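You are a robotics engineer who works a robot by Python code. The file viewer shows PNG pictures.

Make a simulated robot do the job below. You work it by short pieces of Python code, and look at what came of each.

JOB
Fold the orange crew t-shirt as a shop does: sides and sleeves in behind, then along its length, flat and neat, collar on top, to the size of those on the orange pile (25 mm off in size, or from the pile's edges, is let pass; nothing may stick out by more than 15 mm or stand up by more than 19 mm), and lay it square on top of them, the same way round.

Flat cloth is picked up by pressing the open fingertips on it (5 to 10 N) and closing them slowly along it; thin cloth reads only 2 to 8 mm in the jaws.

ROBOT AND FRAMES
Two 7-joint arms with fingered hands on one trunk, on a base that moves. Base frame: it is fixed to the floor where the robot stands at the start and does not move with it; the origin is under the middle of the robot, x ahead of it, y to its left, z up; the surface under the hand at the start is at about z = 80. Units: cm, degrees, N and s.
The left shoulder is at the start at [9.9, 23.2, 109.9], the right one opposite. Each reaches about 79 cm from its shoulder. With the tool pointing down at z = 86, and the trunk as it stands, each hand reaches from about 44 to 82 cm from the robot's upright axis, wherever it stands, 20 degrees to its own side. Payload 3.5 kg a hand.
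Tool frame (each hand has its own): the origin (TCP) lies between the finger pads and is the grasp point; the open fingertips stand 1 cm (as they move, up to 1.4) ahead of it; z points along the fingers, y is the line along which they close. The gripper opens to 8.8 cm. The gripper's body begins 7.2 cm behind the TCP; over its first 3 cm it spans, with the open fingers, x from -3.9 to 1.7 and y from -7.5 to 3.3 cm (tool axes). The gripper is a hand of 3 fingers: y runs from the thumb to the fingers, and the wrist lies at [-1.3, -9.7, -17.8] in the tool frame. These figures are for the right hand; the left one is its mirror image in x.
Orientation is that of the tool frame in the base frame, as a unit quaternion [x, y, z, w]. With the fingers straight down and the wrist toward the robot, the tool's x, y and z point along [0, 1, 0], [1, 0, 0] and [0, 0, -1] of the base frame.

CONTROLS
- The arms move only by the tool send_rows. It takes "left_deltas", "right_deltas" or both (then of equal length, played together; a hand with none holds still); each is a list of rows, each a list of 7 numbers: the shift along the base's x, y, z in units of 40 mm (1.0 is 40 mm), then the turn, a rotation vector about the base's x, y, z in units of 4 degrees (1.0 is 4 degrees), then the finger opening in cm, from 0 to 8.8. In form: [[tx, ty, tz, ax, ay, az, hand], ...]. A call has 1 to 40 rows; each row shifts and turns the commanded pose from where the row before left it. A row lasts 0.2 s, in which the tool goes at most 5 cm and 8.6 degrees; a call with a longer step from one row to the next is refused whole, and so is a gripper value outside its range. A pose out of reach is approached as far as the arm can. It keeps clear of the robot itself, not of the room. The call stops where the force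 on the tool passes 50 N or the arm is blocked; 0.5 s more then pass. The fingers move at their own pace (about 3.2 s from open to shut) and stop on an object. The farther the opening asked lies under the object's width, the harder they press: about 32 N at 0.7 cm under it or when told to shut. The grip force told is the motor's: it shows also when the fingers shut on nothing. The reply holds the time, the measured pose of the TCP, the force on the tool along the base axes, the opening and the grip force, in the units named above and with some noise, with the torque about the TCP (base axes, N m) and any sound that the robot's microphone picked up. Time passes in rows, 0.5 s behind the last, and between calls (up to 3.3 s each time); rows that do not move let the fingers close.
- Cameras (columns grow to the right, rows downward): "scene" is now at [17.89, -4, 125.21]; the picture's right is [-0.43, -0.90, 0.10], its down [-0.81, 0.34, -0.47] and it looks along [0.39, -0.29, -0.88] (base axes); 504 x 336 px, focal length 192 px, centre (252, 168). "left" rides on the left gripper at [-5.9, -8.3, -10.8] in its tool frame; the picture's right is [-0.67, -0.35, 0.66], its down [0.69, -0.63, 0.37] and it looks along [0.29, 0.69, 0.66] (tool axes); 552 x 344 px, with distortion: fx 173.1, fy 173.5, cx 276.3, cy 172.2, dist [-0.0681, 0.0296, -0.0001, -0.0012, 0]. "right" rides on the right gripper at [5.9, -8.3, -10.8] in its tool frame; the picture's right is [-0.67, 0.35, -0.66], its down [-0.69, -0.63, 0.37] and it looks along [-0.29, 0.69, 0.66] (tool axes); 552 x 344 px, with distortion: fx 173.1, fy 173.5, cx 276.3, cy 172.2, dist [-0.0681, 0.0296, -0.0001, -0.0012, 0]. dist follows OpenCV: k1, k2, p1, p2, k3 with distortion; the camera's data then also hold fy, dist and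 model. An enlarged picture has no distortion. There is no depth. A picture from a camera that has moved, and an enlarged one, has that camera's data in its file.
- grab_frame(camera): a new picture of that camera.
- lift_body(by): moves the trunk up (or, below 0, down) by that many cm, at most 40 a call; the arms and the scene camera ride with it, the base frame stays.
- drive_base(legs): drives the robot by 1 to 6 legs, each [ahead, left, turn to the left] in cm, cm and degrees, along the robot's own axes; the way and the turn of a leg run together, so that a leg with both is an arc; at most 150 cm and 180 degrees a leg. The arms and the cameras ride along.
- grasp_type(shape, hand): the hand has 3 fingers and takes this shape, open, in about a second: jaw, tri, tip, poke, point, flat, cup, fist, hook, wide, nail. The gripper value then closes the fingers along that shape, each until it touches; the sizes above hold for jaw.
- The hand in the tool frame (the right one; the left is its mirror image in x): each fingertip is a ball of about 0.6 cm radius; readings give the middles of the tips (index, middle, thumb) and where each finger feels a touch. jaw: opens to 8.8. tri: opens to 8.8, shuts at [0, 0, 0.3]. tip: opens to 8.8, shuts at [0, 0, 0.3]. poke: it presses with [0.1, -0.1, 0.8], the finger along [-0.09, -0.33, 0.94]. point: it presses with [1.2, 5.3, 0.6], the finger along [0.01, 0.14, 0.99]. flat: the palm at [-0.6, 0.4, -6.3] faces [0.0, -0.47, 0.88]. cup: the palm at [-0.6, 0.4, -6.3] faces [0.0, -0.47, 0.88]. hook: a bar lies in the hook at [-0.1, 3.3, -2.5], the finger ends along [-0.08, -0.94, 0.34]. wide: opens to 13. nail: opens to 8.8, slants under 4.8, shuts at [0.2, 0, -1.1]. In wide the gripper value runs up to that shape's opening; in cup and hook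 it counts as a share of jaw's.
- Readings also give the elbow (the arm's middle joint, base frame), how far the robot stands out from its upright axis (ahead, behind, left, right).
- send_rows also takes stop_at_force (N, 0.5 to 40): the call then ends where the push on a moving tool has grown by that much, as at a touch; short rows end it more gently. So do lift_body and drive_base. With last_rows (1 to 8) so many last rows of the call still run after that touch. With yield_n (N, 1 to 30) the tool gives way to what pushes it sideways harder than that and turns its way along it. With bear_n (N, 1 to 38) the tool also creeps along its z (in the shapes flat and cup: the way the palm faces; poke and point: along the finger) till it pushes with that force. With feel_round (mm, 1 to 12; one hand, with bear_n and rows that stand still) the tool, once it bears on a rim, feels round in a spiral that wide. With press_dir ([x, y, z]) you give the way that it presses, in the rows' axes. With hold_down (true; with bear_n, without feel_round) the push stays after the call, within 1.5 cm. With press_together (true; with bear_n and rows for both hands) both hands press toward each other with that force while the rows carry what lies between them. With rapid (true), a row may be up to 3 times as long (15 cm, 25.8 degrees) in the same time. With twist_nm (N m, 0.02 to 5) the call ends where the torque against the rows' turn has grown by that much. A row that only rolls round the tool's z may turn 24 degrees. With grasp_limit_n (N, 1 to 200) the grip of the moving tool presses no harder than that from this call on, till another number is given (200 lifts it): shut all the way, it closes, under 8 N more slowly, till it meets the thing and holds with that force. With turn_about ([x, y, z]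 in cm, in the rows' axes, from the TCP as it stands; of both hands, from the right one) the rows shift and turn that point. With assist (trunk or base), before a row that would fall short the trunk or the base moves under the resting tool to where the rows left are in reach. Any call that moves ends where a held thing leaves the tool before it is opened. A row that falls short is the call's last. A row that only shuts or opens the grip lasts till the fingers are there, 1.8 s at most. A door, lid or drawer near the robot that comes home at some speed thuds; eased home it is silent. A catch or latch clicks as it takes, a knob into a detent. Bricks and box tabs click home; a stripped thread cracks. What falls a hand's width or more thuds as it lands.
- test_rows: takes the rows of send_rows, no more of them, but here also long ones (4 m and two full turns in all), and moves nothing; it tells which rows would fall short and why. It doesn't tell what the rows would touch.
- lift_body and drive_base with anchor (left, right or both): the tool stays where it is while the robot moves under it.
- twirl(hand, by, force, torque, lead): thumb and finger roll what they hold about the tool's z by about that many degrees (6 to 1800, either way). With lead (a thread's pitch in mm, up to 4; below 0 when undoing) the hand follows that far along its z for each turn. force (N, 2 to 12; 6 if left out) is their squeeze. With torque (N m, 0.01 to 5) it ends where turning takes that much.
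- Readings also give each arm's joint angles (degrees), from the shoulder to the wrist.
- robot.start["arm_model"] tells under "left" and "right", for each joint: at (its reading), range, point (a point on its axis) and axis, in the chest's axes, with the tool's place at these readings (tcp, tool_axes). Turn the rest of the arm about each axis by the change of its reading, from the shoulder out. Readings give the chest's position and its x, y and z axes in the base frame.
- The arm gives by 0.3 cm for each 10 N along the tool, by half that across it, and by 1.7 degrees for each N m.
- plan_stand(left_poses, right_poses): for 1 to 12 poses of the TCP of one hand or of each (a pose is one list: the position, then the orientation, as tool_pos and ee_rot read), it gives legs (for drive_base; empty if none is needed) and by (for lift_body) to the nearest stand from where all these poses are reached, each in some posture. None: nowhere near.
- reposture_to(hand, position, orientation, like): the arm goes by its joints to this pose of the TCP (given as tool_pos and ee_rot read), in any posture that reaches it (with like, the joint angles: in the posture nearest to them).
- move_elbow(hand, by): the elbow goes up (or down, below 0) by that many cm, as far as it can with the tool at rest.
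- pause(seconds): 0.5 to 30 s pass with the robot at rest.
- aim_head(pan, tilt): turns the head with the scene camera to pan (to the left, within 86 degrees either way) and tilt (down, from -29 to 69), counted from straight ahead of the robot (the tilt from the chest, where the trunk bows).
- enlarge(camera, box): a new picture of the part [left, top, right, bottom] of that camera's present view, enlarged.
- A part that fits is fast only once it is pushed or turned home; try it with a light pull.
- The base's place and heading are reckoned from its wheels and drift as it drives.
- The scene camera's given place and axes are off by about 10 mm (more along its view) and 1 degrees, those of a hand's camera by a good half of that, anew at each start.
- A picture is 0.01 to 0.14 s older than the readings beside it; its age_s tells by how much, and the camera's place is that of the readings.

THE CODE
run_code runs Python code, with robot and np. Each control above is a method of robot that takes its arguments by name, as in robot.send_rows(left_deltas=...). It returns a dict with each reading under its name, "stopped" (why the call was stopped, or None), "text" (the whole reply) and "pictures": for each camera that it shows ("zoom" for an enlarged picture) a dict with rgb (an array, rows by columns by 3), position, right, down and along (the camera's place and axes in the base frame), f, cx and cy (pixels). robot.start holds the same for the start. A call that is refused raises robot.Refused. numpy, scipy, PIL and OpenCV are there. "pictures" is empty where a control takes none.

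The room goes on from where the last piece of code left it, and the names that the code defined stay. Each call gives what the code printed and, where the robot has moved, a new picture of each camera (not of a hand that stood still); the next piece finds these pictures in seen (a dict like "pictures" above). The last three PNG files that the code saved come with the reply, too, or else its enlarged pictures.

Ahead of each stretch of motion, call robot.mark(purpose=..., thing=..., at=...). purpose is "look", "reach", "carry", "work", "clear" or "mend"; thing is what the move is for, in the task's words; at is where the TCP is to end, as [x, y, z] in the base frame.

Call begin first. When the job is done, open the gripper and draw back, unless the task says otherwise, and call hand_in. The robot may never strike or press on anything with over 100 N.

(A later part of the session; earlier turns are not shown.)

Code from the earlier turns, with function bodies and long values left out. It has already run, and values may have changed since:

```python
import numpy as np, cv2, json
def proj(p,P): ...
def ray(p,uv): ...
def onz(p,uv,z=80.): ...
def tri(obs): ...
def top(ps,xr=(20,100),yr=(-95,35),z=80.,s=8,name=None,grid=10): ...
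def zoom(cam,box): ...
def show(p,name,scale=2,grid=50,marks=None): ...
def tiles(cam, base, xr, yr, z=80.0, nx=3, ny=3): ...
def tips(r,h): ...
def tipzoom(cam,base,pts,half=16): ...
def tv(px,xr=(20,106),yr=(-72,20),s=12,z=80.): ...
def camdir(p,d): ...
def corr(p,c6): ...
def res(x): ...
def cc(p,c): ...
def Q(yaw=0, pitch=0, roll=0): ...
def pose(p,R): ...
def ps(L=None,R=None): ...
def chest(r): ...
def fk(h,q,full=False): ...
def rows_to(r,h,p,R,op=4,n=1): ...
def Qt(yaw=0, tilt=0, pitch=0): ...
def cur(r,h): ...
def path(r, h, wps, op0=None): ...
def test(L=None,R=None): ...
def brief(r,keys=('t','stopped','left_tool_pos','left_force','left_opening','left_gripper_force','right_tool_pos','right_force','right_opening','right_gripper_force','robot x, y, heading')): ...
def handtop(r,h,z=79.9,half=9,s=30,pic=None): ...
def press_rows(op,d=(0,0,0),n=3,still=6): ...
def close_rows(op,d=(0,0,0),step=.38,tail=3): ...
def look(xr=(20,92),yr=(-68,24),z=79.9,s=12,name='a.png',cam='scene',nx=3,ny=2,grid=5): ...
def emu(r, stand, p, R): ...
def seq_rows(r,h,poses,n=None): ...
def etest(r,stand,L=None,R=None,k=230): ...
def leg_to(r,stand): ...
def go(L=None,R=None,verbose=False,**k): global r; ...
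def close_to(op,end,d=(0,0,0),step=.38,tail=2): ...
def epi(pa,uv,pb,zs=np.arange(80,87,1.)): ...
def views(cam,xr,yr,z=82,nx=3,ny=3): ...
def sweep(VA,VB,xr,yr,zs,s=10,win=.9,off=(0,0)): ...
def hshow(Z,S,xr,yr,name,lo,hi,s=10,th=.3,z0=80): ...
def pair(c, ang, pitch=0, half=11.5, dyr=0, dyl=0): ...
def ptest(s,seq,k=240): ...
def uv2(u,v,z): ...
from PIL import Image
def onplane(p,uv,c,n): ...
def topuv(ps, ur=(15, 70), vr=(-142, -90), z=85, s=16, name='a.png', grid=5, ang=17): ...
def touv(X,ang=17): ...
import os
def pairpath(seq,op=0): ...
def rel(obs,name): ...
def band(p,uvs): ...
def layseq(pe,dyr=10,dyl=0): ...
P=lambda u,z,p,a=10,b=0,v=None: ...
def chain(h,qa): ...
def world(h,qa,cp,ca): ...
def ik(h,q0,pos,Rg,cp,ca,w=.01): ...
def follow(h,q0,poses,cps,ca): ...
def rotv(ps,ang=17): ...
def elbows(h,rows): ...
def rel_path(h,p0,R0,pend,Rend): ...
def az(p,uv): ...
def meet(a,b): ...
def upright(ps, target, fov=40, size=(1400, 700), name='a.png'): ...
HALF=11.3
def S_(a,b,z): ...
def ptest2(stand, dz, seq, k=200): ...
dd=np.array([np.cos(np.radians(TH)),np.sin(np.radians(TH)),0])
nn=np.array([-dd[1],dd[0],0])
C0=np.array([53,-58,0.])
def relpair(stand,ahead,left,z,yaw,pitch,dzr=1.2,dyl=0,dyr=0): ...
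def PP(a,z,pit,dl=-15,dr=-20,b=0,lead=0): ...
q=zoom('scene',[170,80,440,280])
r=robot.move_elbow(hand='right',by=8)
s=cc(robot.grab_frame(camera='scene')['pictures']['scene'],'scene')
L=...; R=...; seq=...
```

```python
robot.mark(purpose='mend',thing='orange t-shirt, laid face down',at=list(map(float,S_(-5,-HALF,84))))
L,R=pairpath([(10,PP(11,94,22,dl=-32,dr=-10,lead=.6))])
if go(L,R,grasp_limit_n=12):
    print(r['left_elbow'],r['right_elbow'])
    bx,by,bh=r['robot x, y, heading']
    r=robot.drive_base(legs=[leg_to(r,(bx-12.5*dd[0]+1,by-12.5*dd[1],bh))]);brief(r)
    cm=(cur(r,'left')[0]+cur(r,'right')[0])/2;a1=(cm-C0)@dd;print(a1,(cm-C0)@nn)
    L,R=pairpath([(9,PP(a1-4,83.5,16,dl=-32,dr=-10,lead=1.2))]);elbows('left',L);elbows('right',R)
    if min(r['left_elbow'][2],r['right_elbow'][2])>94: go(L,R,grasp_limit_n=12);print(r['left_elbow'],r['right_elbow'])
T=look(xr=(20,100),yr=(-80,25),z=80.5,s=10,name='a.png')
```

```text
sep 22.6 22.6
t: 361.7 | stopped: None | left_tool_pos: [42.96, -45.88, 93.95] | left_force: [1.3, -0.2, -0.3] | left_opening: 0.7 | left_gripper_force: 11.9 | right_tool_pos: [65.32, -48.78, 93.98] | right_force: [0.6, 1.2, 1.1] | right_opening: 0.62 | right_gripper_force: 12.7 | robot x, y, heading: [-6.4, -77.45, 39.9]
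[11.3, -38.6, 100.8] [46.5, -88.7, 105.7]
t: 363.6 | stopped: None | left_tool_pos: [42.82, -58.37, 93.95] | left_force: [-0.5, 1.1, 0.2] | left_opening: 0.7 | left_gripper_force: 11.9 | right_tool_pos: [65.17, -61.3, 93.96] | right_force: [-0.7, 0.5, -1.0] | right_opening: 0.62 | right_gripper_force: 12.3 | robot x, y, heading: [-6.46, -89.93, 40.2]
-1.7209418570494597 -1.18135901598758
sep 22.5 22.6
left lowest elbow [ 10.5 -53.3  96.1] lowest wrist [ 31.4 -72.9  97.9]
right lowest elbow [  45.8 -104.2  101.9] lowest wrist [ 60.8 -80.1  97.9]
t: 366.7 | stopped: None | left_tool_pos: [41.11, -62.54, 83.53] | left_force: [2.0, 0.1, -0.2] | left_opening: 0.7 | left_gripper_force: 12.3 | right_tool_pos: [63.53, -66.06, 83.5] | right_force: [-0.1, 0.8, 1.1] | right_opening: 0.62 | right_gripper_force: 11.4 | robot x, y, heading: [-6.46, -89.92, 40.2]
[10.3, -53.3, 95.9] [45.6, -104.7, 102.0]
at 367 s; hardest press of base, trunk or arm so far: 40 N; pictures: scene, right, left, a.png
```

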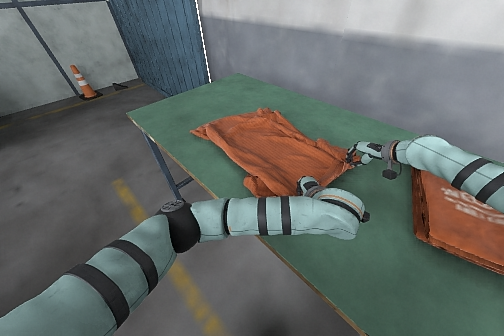

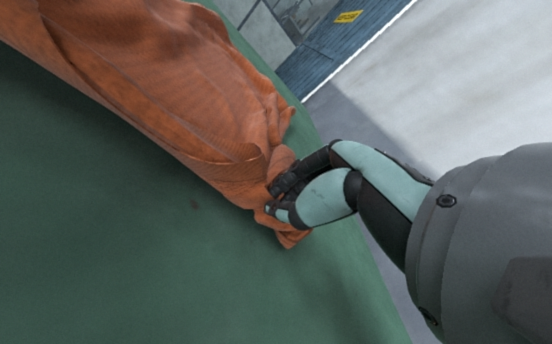

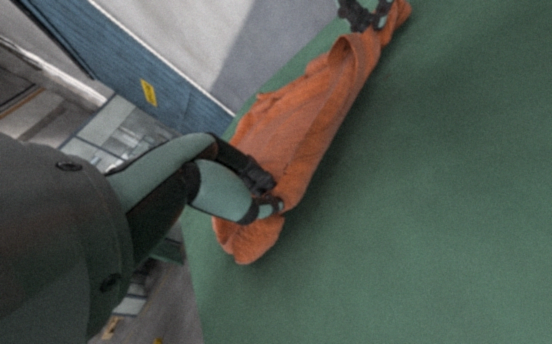

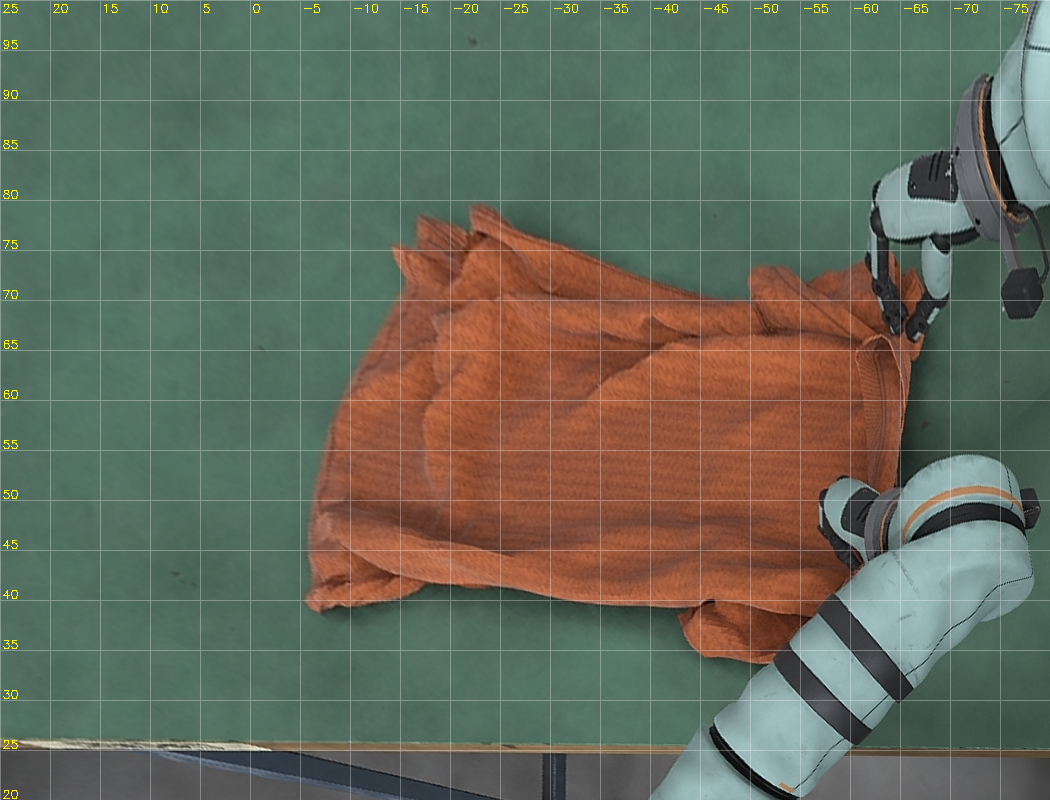

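```python
pl,Rl=cur(r,'left');pr,Rr=cur(r,'right')
robot.mark(purpose='clear',thing='orange t-shirt',at=list(map(float,pl+[0,0,20])))
L=path(r,'left',[(5,pl-.8*dd,Rl,3.5)],.6);R=path(r,'right',[(5,pr-.8*dd,Rr,3.5)],.6)
go(L,R);print(r['left_fingertips'],r['right_fingertips'])
st=r['robot x, y, heading']
def rel(st,ah,lf,z):
    a=np.radians(st[2]);return np.array([st[0]+ah*np.cos(a)-lf*np.sin(a),st[1]+ah*np.sin(a)+lf*np.cos(a),z])
pl,Rl=cur(r,'left');pr,Rr=cur(r,'right')
L=path(r,'left',[(4,pl-2.5*dd+[0,0,3.5],Rl,4),(8,pl-1.5*dd+[-1,0,12],Q(st[2]+8,14),5),(17,rel(st,52,28,106),Q(st[2]-5,10),6)],3.5)
R=path(r,'right',[(4,pr-2.5*dd+[0,0,3.5],Rr,4),(8,pr-3*dd+[-2,0,12],Q(st[2]+25,14),5),(17,rel(st,52,-28,106),Q(st[2]+5,10),6)],3.5)
test(L,R);elbows('left',L);elbows('right',R)
```

```text
t: 368.8 | stopped: None | left_tool_pos: [41.07, -63.33, 83.53] | left_force: [-0.4, -0.4, -1.4] | left_opening: 3.44 | left_gripper_force: 0.1 | right_tool_pos: [63.51, -66.91, 83.52] | right_force: [0.5, 0.1, 0.0] | right_opening: 3.23 | right_gripper_force: 0.1 | robot x, y, heading: [-6.46, -89.92, 40.2]
[[-0.5, 2.31, 0.32], [0.85, 2.27, 0.26], [-0.03, -2.42, 0.31]] [[0.49, 2.22, 0.39], [-0.84, 2.21, 0.33], [0.04, -2.34, 0.27]]
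Traceback (most recent call last):
  File "code154", line 9, in <module>
    L=path(r,'left',[(4,pl-2.5*dd+[0,0,3.5],Rl,4),(8,pl-1.5*dd+[-1,0,12],Q(st[2]+8,14),5),(17,rel(st,52,28,106),Q(st[2]-5,10),6)],3.5)
  File "code12", line 21, in path
    m=np.array(rows);assert np.linalg.norm(m[:,:3],axis=1).max()<=1.24 and np.linalg.norm(m[:,3:6],axis=1).max()<=2.14,(np.linalg.norm(m[:,:3],axis=1).max()*4,np.linalg.norm(m[:,3:6],axis=1).max()*4)
                            ^^^^^^^^^^^^^^^^^^^^^^^^^^^^^^^^^^^^^^^^^^^^^^^^^^^^^^^^^^^^^^^^^^^^^^^^^^^^^^^^^^^^^^^^^^
AssertionError: (np.float64(6.439587219959481), np.float64(1.5109938476255425))
at 369 s; hardest press of base, trunk or arm so far: 40 N; pictures: scene, right, left
```

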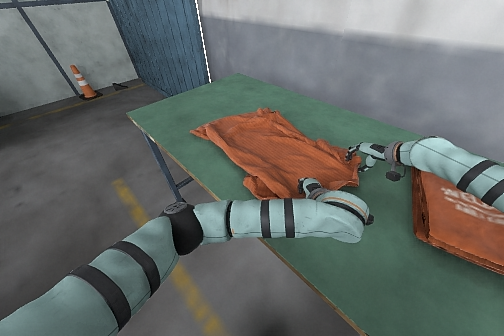

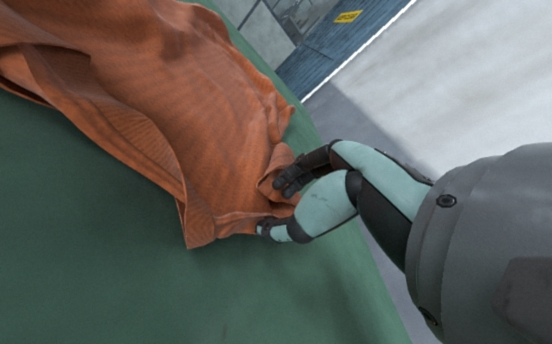

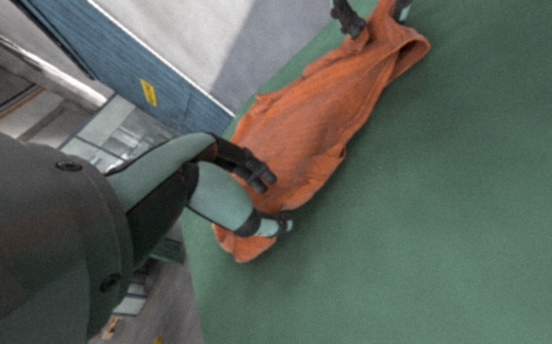

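```python
L=path(r,'left',[(4,pl-2.5*dd+[0,0,3.5],Rl,4),(8,pl-1.5*dd+[-1,0,12],Q(st[2]+8,14),5),(20,rel(st,54,24,106),Q(st[2]-5,10),6)],3.5)
R=path(r,'right',[(4,pr-2.5*dd+[0,0,3.5],Rr,4),(8,pr-3*dd+[-2,0,12],Q(st[2]+25,14),5),(20,rel(st,54,-26,106),Q(st[2]+5,10),6)],3.5)
elbows('left',L);elbows('right',R)
if go(L,R):
    print(r['left_elbow'],r['right_elbow'],r['left_joint angles'],r['right_joint angles'])
    robot.mark(purpose='reach',thing='orange t-shirt',at=[58,-12,106])
    r=robot.drive_base(legs=[leg_to(r,(4,-36,0))]);brief(r)
    r=robot.aim_head(pan=0,tilt=45)
T=look(xr=(20,100),yr=(-85,15),z=80.5,s=12,name='a.png')
```

```text
left lowest elbow [ 10.8 -54.2  95.8] lowest wrist [ 31.3 -74.2  98.3]
right lowest elbow [  45.7 -105.5  102. ] lowest wrist [ 60.8 -81.3  98.2]
t: 373.9 | stopped: None | left_tool_pos: [19.29, -36.76, 105.98] | left_force: [0.1, 0.3, -2.2] | left_opening: 5.95 | left_gripper_force: 0.0 | right_tool_pos: [51.53, -74.82, 105.99] | right_force: [1.1, -1.9, -1.2] | right_opening: 6.11 | right_gripper_force: 0.1 | robot x, y, heading: [-6.46, -89.92, 40.2]
[-13.2, -35.9, 103.9] [43.0, -113.2, 117.2] [65.4, 63.1, -12.7, 119.6, 100.0, -121.9, 86.4] [95.4, 90.3, -59.7, 120.3, 96.8, -80.7, 77.6]
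t: 377.6 | stopped: None | left_tool_pos: [57.68, -12.22, 105.94] | left_force: [-0.3, 0.9, -2.8] | left_opening: 5.97 | left_gripper_force: 0.1 | right_tool_pos: [57.75, -62.09, 105.92] | right_force: [-0.6, -0.4, -0.9] | right_opening: 6.11 | right_gripper_force: 0.1 | robot x, y, heading: [3.36, -36.23, -0.1]
at 379 s; hardest press of base, trunk or arm so far: 40 N; pictures: scene, right, left, a.png
```

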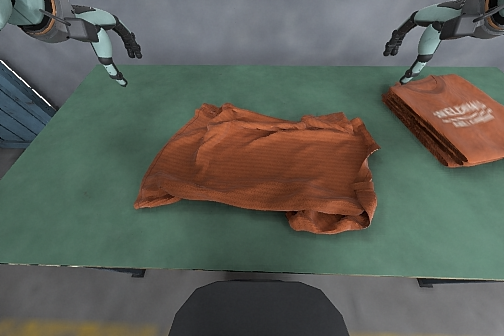

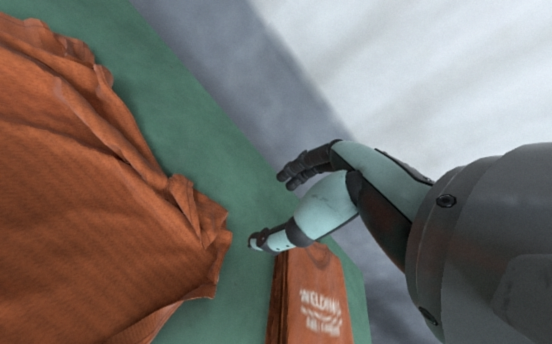

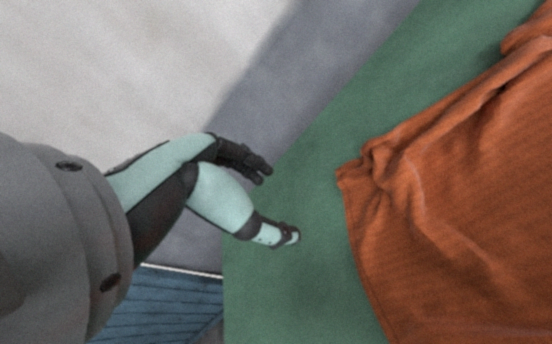

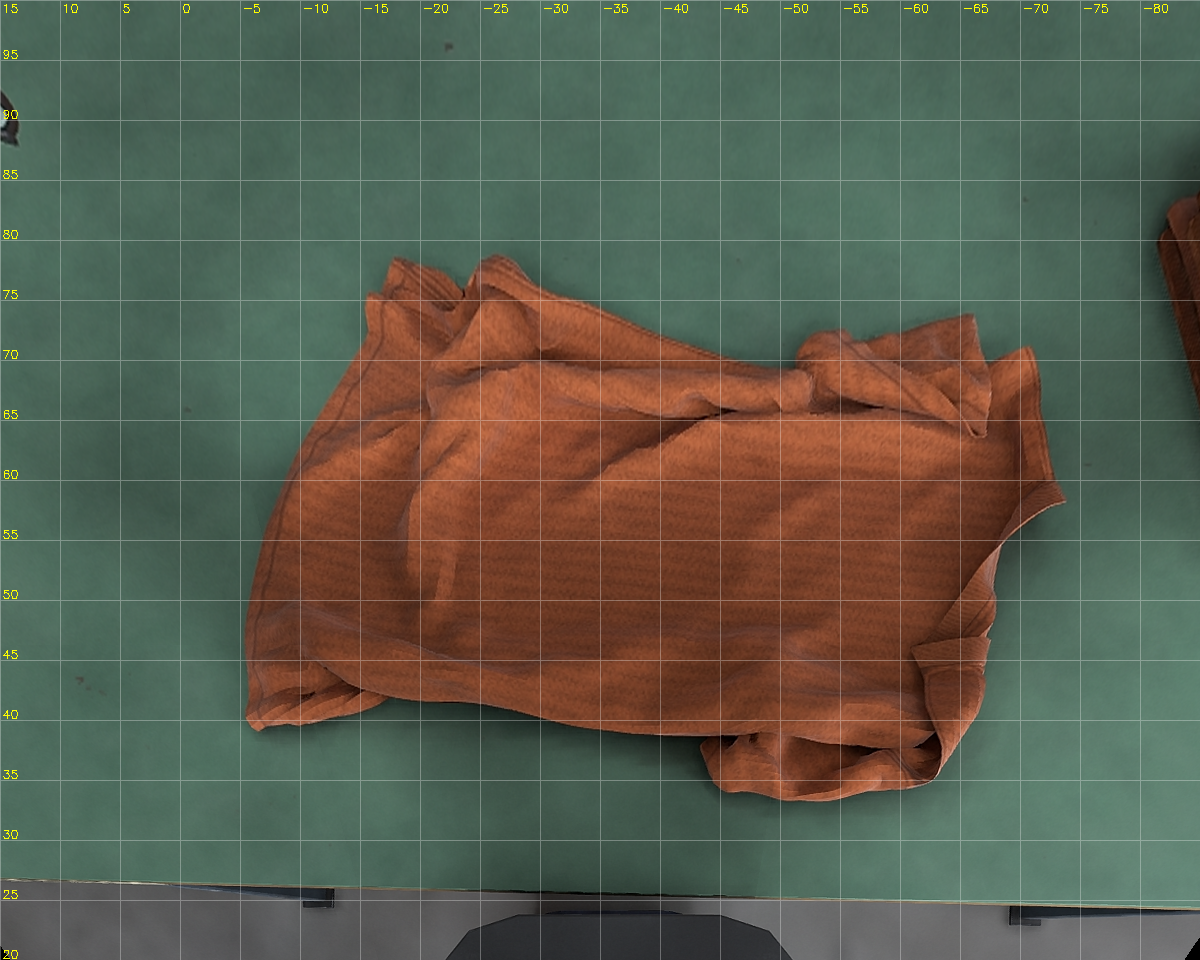

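```python
def crop(xr,yr,name,s=26,cam='scene',z=80.7):
    return look(xr=xr,yr=yr,z=z,s=s,name=name,cam=cam,nx=2,ny=2)
def multi(specs,name,cols=2):
    ims=[]
    for sp in specs:
        crop(*sp[:2],'tmp.png',**(sp[2] if len(sp)>2 else {}));ims.append(np.array(Image.open('tmp.png')))
    os.remove('tmp.png');h=max(i.shape[0] for i in ims);w=max(i.shape[1] for i in ims)
    ims=[np.pad(i,((0,h-i.shape[0]+4),(0,w-i.shape[1]+4),(0,0))) for i in ims]
    while len(ims)%cols: ims.append(np.zeros_like(ims[0]))
    Image.fromarray(np.vstack([np.hstack(ims[k:k+cols]) for k in range(0,len(ims),cols)])).save(name)
multi([((60,82),(-36,-8)),((56,78),(-75,-47)),((34,56),(-28,0)),((30,52),(-70,-40))],'a.png')
multi([((60,82),(-36,-8),dict(cam='left')),((56,78),(-75,-47),dict(cam='right'))],'b.png')
```

```text
at 379 s; hardest press of base, trunk or arm so far: 40 N; pictures: a.png, b.png
```

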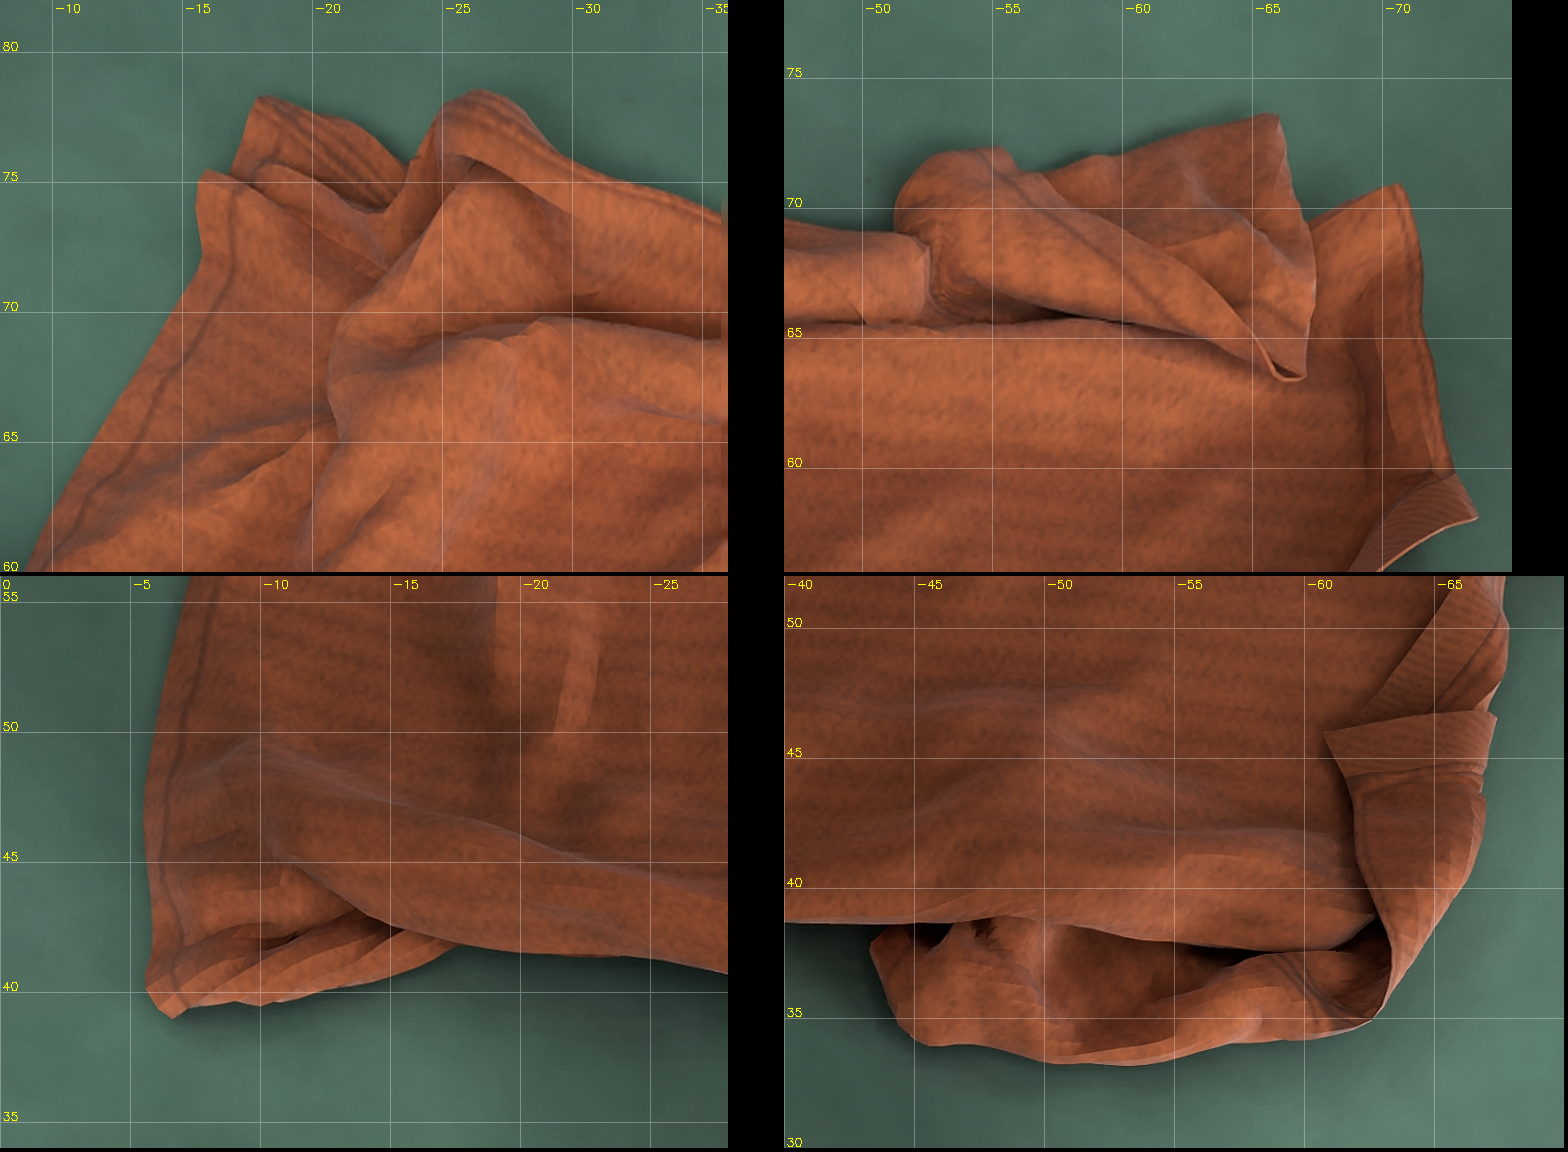

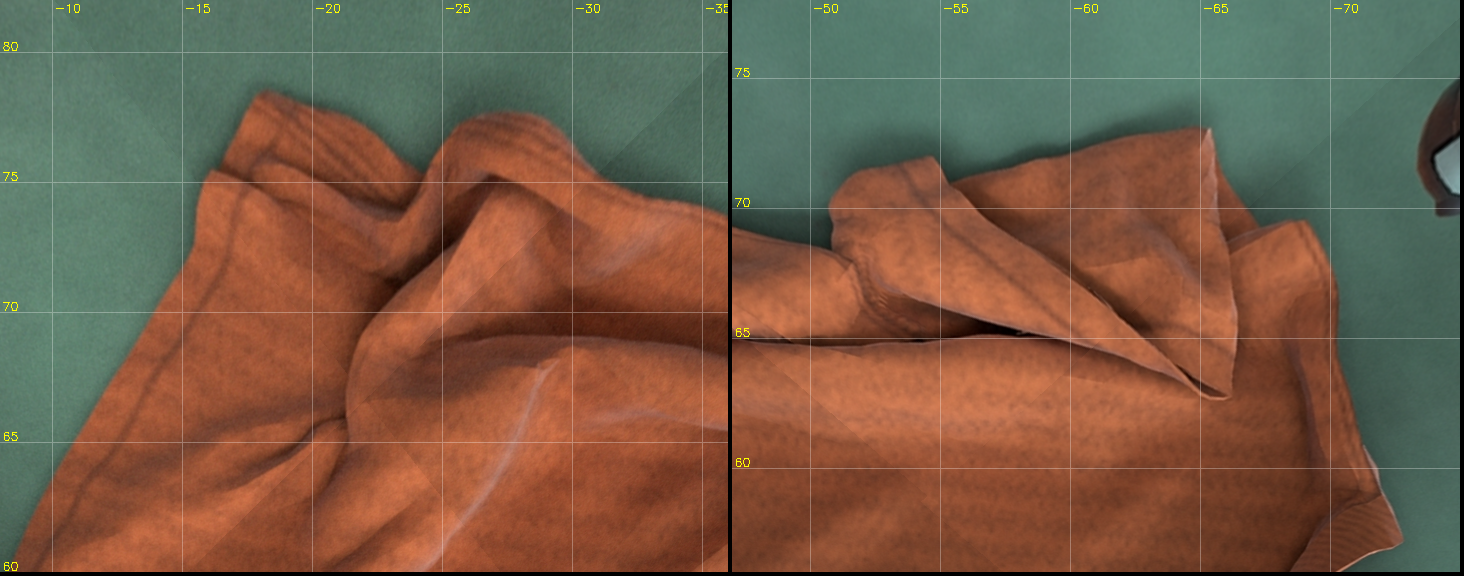

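```python
import linecache
ks=[k for k in linecache.cache if k.startswith('code')]
ks.sort(key=lambda k:int(k[4:]))
hits=[k for k in ks if 'bear_n' in ''.join(linecache.cache[k][2])]
print(hits)
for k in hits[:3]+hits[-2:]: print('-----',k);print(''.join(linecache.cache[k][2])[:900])
S_0=cc(robot.grab_frame(camera='scene')['pictures']['scene'],'scene');R_0=cc(robot.grab_frame(camera='right')['pictures']['right'],'right');L_0=cc(robot.grab_frame(camera='left')['pictures']['left'],'left')
def tz(pa,A,pb,B,z=80.7):
    X,e=tri([(pa,proj(pa,[*A,z])),(pb,proj(pb,[*B,z]))]);print(X.round(1),e);return X
tz(S_0,(71,-70.6),R_0,(69.5,-69));tz(S_0,(63.3,-66.9),R_0,(62.7,-66.1));tz(S_0,(78.3,-18),L_0,(78.5,-18.1));tz(S_0,(75.4,-15.8),L_0,(75.5,-16));tz(S_0,(73.6,-66),R_0,(73,-65.3))
```

```text
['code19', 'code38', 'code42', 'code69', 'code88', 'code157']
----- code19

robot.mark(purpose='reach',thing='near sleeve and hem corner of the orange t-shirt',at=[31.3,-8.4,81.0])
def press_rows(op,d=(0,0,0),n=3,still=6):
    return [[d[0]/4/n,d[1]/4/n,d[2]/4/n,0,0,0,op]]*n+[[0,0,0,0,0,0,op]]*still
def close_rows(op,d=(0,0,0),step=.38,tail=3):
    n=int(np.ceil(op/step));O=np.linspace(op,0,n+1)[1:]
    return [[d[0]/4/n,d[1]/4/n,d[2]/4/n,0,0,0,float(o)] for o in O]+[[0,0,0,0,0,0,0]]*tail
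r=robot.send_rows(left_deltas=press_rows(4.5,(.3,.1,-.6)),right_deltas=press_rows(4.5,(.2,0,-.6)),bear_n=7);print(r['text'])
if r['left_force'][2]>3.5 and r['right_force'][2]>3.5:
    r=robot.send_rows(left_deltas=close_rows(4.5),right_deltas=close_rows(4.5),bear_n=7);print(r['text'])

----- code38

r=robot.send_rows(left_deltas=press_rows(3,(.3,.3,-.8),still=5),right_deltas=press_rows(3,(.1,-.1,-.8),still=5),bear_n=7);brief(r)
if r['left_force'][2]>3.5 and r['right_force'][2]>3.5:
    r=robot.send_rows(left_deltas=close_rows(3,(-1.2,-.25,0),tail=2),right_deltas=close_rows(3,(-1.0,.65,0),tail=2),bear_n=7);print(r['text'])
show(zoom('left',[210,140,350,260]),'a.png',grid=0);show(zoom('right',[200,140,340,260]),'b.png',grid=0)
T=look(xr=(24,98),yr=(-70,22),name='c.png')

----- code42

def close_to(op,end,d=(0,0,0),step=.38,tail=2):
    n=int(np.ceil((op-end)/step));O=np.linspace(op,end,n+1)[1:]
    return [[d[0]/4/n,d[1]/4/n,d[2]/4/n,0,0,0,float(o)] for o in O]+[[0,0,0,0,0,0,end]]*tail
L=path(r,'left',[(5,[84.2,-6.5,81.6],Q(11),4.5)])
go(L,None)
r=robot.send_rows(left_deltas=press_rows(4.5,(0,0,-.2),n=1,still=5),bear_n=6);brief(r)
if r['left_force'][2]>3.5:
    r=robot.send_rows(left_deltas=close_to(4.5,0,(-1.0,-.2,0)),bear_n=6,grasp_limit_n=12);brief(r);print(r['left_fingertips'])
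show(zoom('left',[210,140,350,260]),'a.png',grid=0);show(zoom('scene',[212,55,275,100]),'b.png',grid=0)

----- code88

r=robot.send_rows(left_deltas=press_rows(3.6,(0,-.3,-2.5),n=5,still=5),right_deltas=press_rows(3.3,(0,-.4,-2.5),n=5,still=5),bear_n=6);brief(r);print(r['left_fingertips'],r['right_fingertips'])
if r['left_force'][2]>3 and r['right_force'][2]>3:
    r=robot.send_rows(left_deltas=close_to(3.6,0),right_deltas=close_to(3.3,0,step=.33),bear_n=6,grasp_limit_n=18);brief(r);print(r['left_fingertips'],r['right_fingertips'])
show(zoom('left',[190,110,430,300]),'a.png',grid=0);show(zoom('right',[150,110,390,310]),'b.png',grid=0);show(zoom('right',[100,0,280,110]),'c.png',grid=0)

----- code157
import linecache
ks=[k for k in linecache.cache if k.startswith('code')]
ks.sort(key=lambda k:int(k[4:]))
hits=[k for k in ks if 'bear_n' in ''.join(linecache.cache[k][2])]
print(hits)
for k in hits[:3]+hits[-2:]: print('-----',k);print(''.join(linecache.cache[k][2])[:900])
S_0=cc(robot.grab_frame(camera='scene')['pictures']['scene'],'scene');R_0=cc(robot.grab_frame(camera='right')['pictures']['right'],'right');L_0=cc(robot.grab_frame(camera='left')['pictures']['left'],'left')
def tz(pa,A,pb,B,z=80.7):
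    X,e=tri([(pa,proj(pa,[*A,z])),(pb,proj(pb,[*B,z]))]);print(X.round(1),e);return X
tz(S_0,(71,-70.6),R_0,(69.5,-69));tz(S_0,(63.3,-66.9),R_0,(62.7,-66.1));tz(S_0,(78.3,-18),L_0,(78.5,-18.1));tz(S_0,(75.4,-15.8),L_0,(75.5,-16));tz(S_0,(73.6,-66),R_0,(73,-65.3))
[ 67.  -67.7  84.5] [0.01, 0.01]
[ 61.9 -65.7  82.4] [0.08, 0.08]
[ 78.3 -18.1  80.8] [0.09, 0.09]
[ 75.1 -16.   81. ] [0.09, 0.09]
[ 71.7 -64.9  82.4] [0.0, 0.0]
at 379 s; hardest press of base, trunk or arm so far: 40 N; pictures: none, as the robot has not moved
```

```python
xr=(52,78);yr=(-78,-46)
VS=views('scene',xr,yr,z=82,nx=2,ny=2);VR=views('right',xr,yr,z=82,nx=2,ny=2)
Z,S=sweep(VS,VR,xr,yr,np.arange(79.4,87,.15));hshow(Z,S,xr,yr,'a.png',79.5,86)
upright(VR,[65,-64,82],fov=50,size=(1200,800),name='b.png')
q=zoom('scene',[325,105,390,165]);show(q,'c.png',2,0)
```

```text
at 379 s; hardest press of base, trunk or arm so far: 40 N; pictures: a.png, b.png, c.png
```

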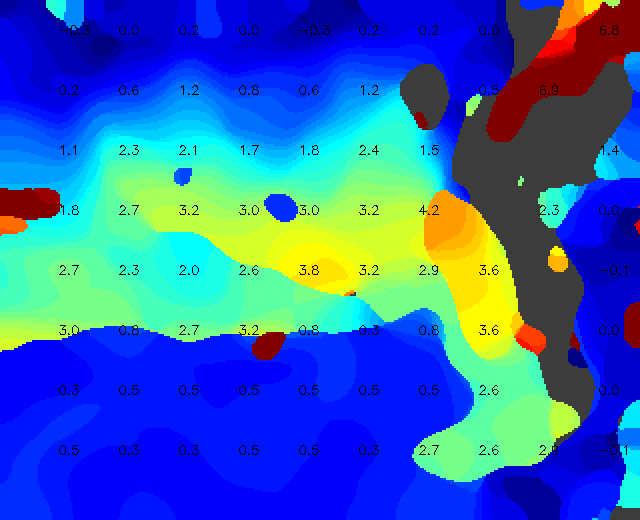

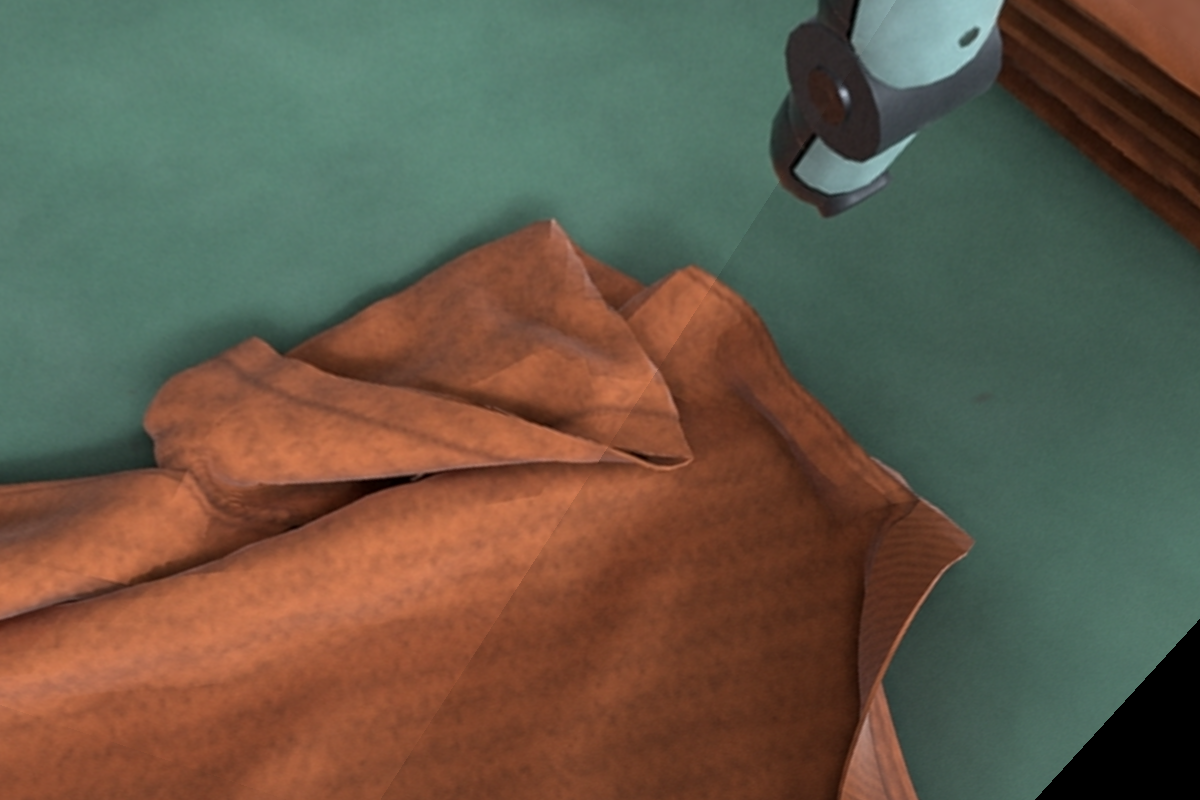

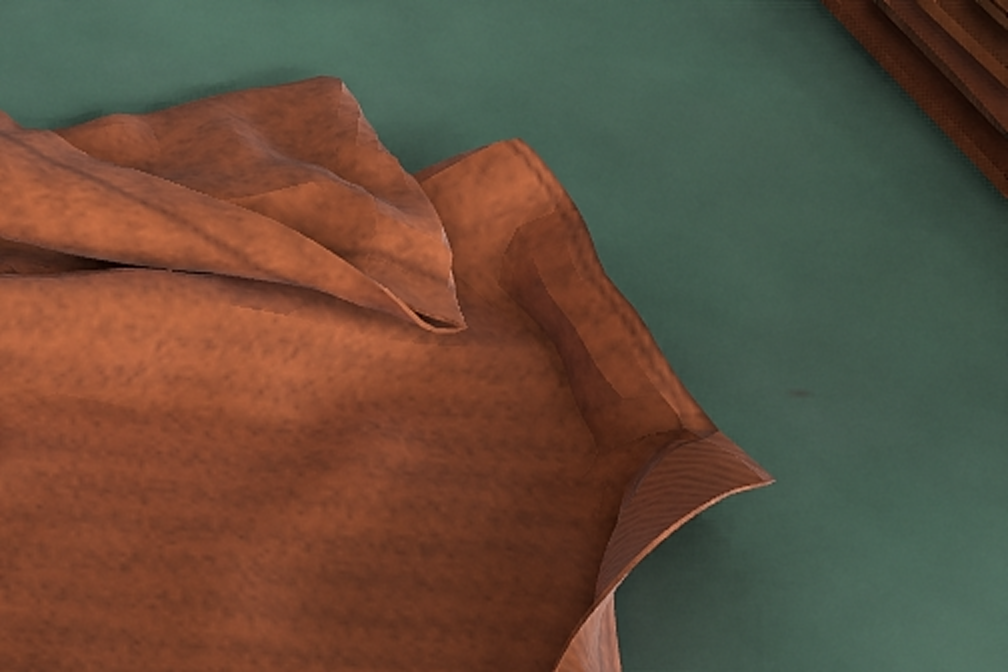

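```python
p0=cc(robot.start['pictures']['scene'],'scene')
top([p0],xr=(20,110),yr=(-70,30),z=80.2,s=10,name='a.png',grid=5)
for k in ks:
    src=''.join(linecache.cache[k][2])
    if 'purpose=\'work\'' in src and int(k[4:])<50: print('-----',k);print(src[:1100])
```

```text
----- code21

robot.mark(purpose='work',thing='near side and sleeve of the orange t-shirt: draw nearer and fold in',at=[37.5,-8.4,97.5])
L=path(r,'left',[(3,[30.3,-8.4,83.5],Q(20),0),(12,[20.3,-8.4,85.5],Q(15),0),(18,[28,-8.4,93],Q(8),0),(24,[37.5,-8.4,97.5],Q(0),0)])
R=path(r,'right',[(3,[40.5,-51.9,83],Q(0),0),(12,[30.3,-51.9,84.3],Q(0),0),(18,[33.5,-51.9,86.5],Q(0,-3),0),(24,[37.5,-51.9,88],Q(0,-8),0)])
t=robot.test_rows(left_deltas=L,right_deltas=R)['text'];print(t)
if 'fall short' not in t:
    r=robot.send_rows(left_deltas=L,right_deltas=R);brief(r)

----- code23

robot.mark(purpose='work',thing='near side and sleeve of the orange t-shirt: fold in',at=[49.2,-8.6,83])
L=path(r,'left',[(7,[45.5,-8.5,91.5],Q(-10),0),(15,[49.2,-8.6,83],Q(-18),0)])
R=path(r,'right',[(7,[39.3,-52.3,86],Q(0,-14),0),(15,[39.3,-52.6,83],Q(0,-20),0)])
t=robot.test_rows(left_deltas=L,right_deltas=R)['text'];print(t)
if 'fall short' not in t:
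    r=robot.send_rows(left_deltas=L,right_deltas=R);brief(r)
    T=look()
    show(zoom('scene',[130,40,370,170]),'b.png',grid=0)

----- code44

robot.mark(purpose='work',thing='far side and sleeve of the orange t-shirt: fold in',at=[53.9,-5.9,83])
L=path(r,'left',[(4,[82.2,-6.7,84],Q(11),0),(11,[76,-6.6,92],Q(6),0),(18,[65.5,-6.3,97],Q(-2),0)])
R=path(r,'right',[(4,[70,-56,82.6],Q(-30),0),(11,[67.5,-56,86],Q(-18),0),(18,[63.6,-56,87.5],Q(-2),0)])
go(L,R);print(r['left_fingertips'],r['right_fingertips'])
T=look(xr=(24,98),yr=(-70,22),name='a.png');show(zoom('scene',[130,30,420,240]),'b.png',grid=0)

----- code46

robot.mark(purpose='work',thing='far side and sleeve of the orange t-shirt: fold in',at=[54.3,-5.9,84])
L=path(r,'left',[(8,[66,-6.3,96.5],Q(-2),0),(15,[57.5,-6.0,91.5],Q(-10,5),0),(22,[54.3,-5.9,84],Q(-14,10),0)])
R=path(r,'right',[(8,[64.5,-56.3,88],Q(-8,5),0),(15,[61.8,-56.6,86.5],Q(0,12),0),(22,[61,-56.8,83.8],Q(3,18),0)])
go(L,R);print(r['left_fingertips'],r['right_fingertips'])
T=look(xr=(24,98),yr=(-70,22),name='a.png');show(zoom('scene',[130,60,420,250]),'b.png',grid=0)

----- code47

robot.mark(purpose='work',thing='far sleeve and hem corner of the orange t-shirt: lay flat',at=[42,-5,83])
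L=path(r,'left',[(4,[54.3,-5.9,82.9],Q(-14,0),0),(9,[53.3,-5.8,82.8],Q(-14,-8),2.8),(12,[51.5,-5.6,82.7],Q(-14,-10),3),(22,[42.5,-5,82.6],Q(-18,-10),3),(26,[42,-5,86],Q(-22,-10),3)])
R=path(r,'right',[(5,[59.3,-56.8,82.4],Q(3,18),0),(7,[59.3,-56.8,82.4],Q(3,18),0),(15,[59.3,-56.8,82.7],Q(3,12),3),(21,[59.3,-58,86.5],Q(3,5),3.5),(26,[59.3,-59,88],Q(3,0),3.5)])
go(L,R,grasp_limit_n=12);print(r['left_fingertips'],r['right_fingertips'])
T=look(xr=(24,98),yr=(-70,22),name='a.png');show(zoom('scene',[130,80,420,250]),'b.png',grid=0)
at 379 s; hardest press of base, trunk or arm so far: 40 N; pictures: a.png
```

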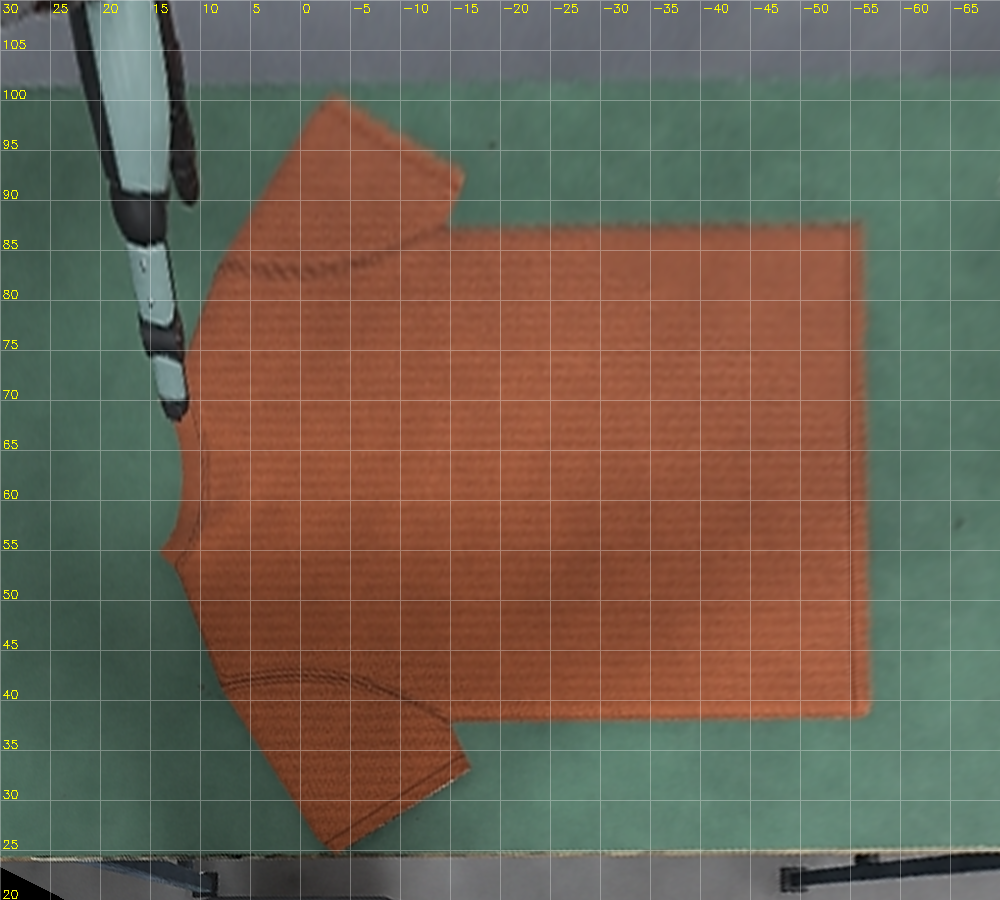

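```python
robot.mark(purpose='mend',thing='far sleeve and hem corner of the orange t-shirt',at=[78,-19.3,83])
L=path(r,'left',[(12,[77.8,-19.4,83.5],Q(-8,2),3.6)],6)
R=path(r,'right',[(12,[58,-64.5,87],Q(-10,30),4.2)],6)
elbows('left',L);elbows('right',R)
go(L,R);print(r['left_elbow'],r['right_elbow'])
xr=(54,74);yr=(-72,-52)
VS=views('scene',xr,yr,z=82,nx=2,ny=2);VR2=views('right',xr,yr,z=82,nx=2,ny=2)
Z,S=sweep(VR,VR2,xr,yr,np.arange(79.4,86,.1),s=14,win=.55);hshow(Z,S,xr,yr,'a.png',79.5,85,s=14)
U=upright(VR2,[63,-63,82],fov=60,size=(1200,800),name='b.png')
q=zoom('left',[190,120,380,290]);show(q,'c.png',2,0)
```

```text
left lowest elbow [38.5 -1.2 96.3] lowest wrist [ 67.8 -16.7 100.9]
right lowest elbow [ 27.4 -86.6 106.4] lowest wrist [ 40.8 -62.8  97.6]
t: 382.0 | stopped: None | left_tool_pos: [77.87, -19.45, 83.46] | left_force: [-1.2, -0.9, -0.7] | left_opening: 3.63 | left_gripper_force: 0.1 | right_tool_pos: [58.03, -64.5, 87.0] | right_force: [0.5, -1.8, 0.1] | right_opening: 4.22 | right_gripper_force: 0.1 | robot x, y, heading: [3.36, -36.23, -0.1]
[40.7, -6.9, 97.3] [27.3, -86.8, 106.7]
at 382 s; hardest press of base, trunk or arm so far: 40 N; pictures: scene, right, left, a.png, b.png, c.png
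```

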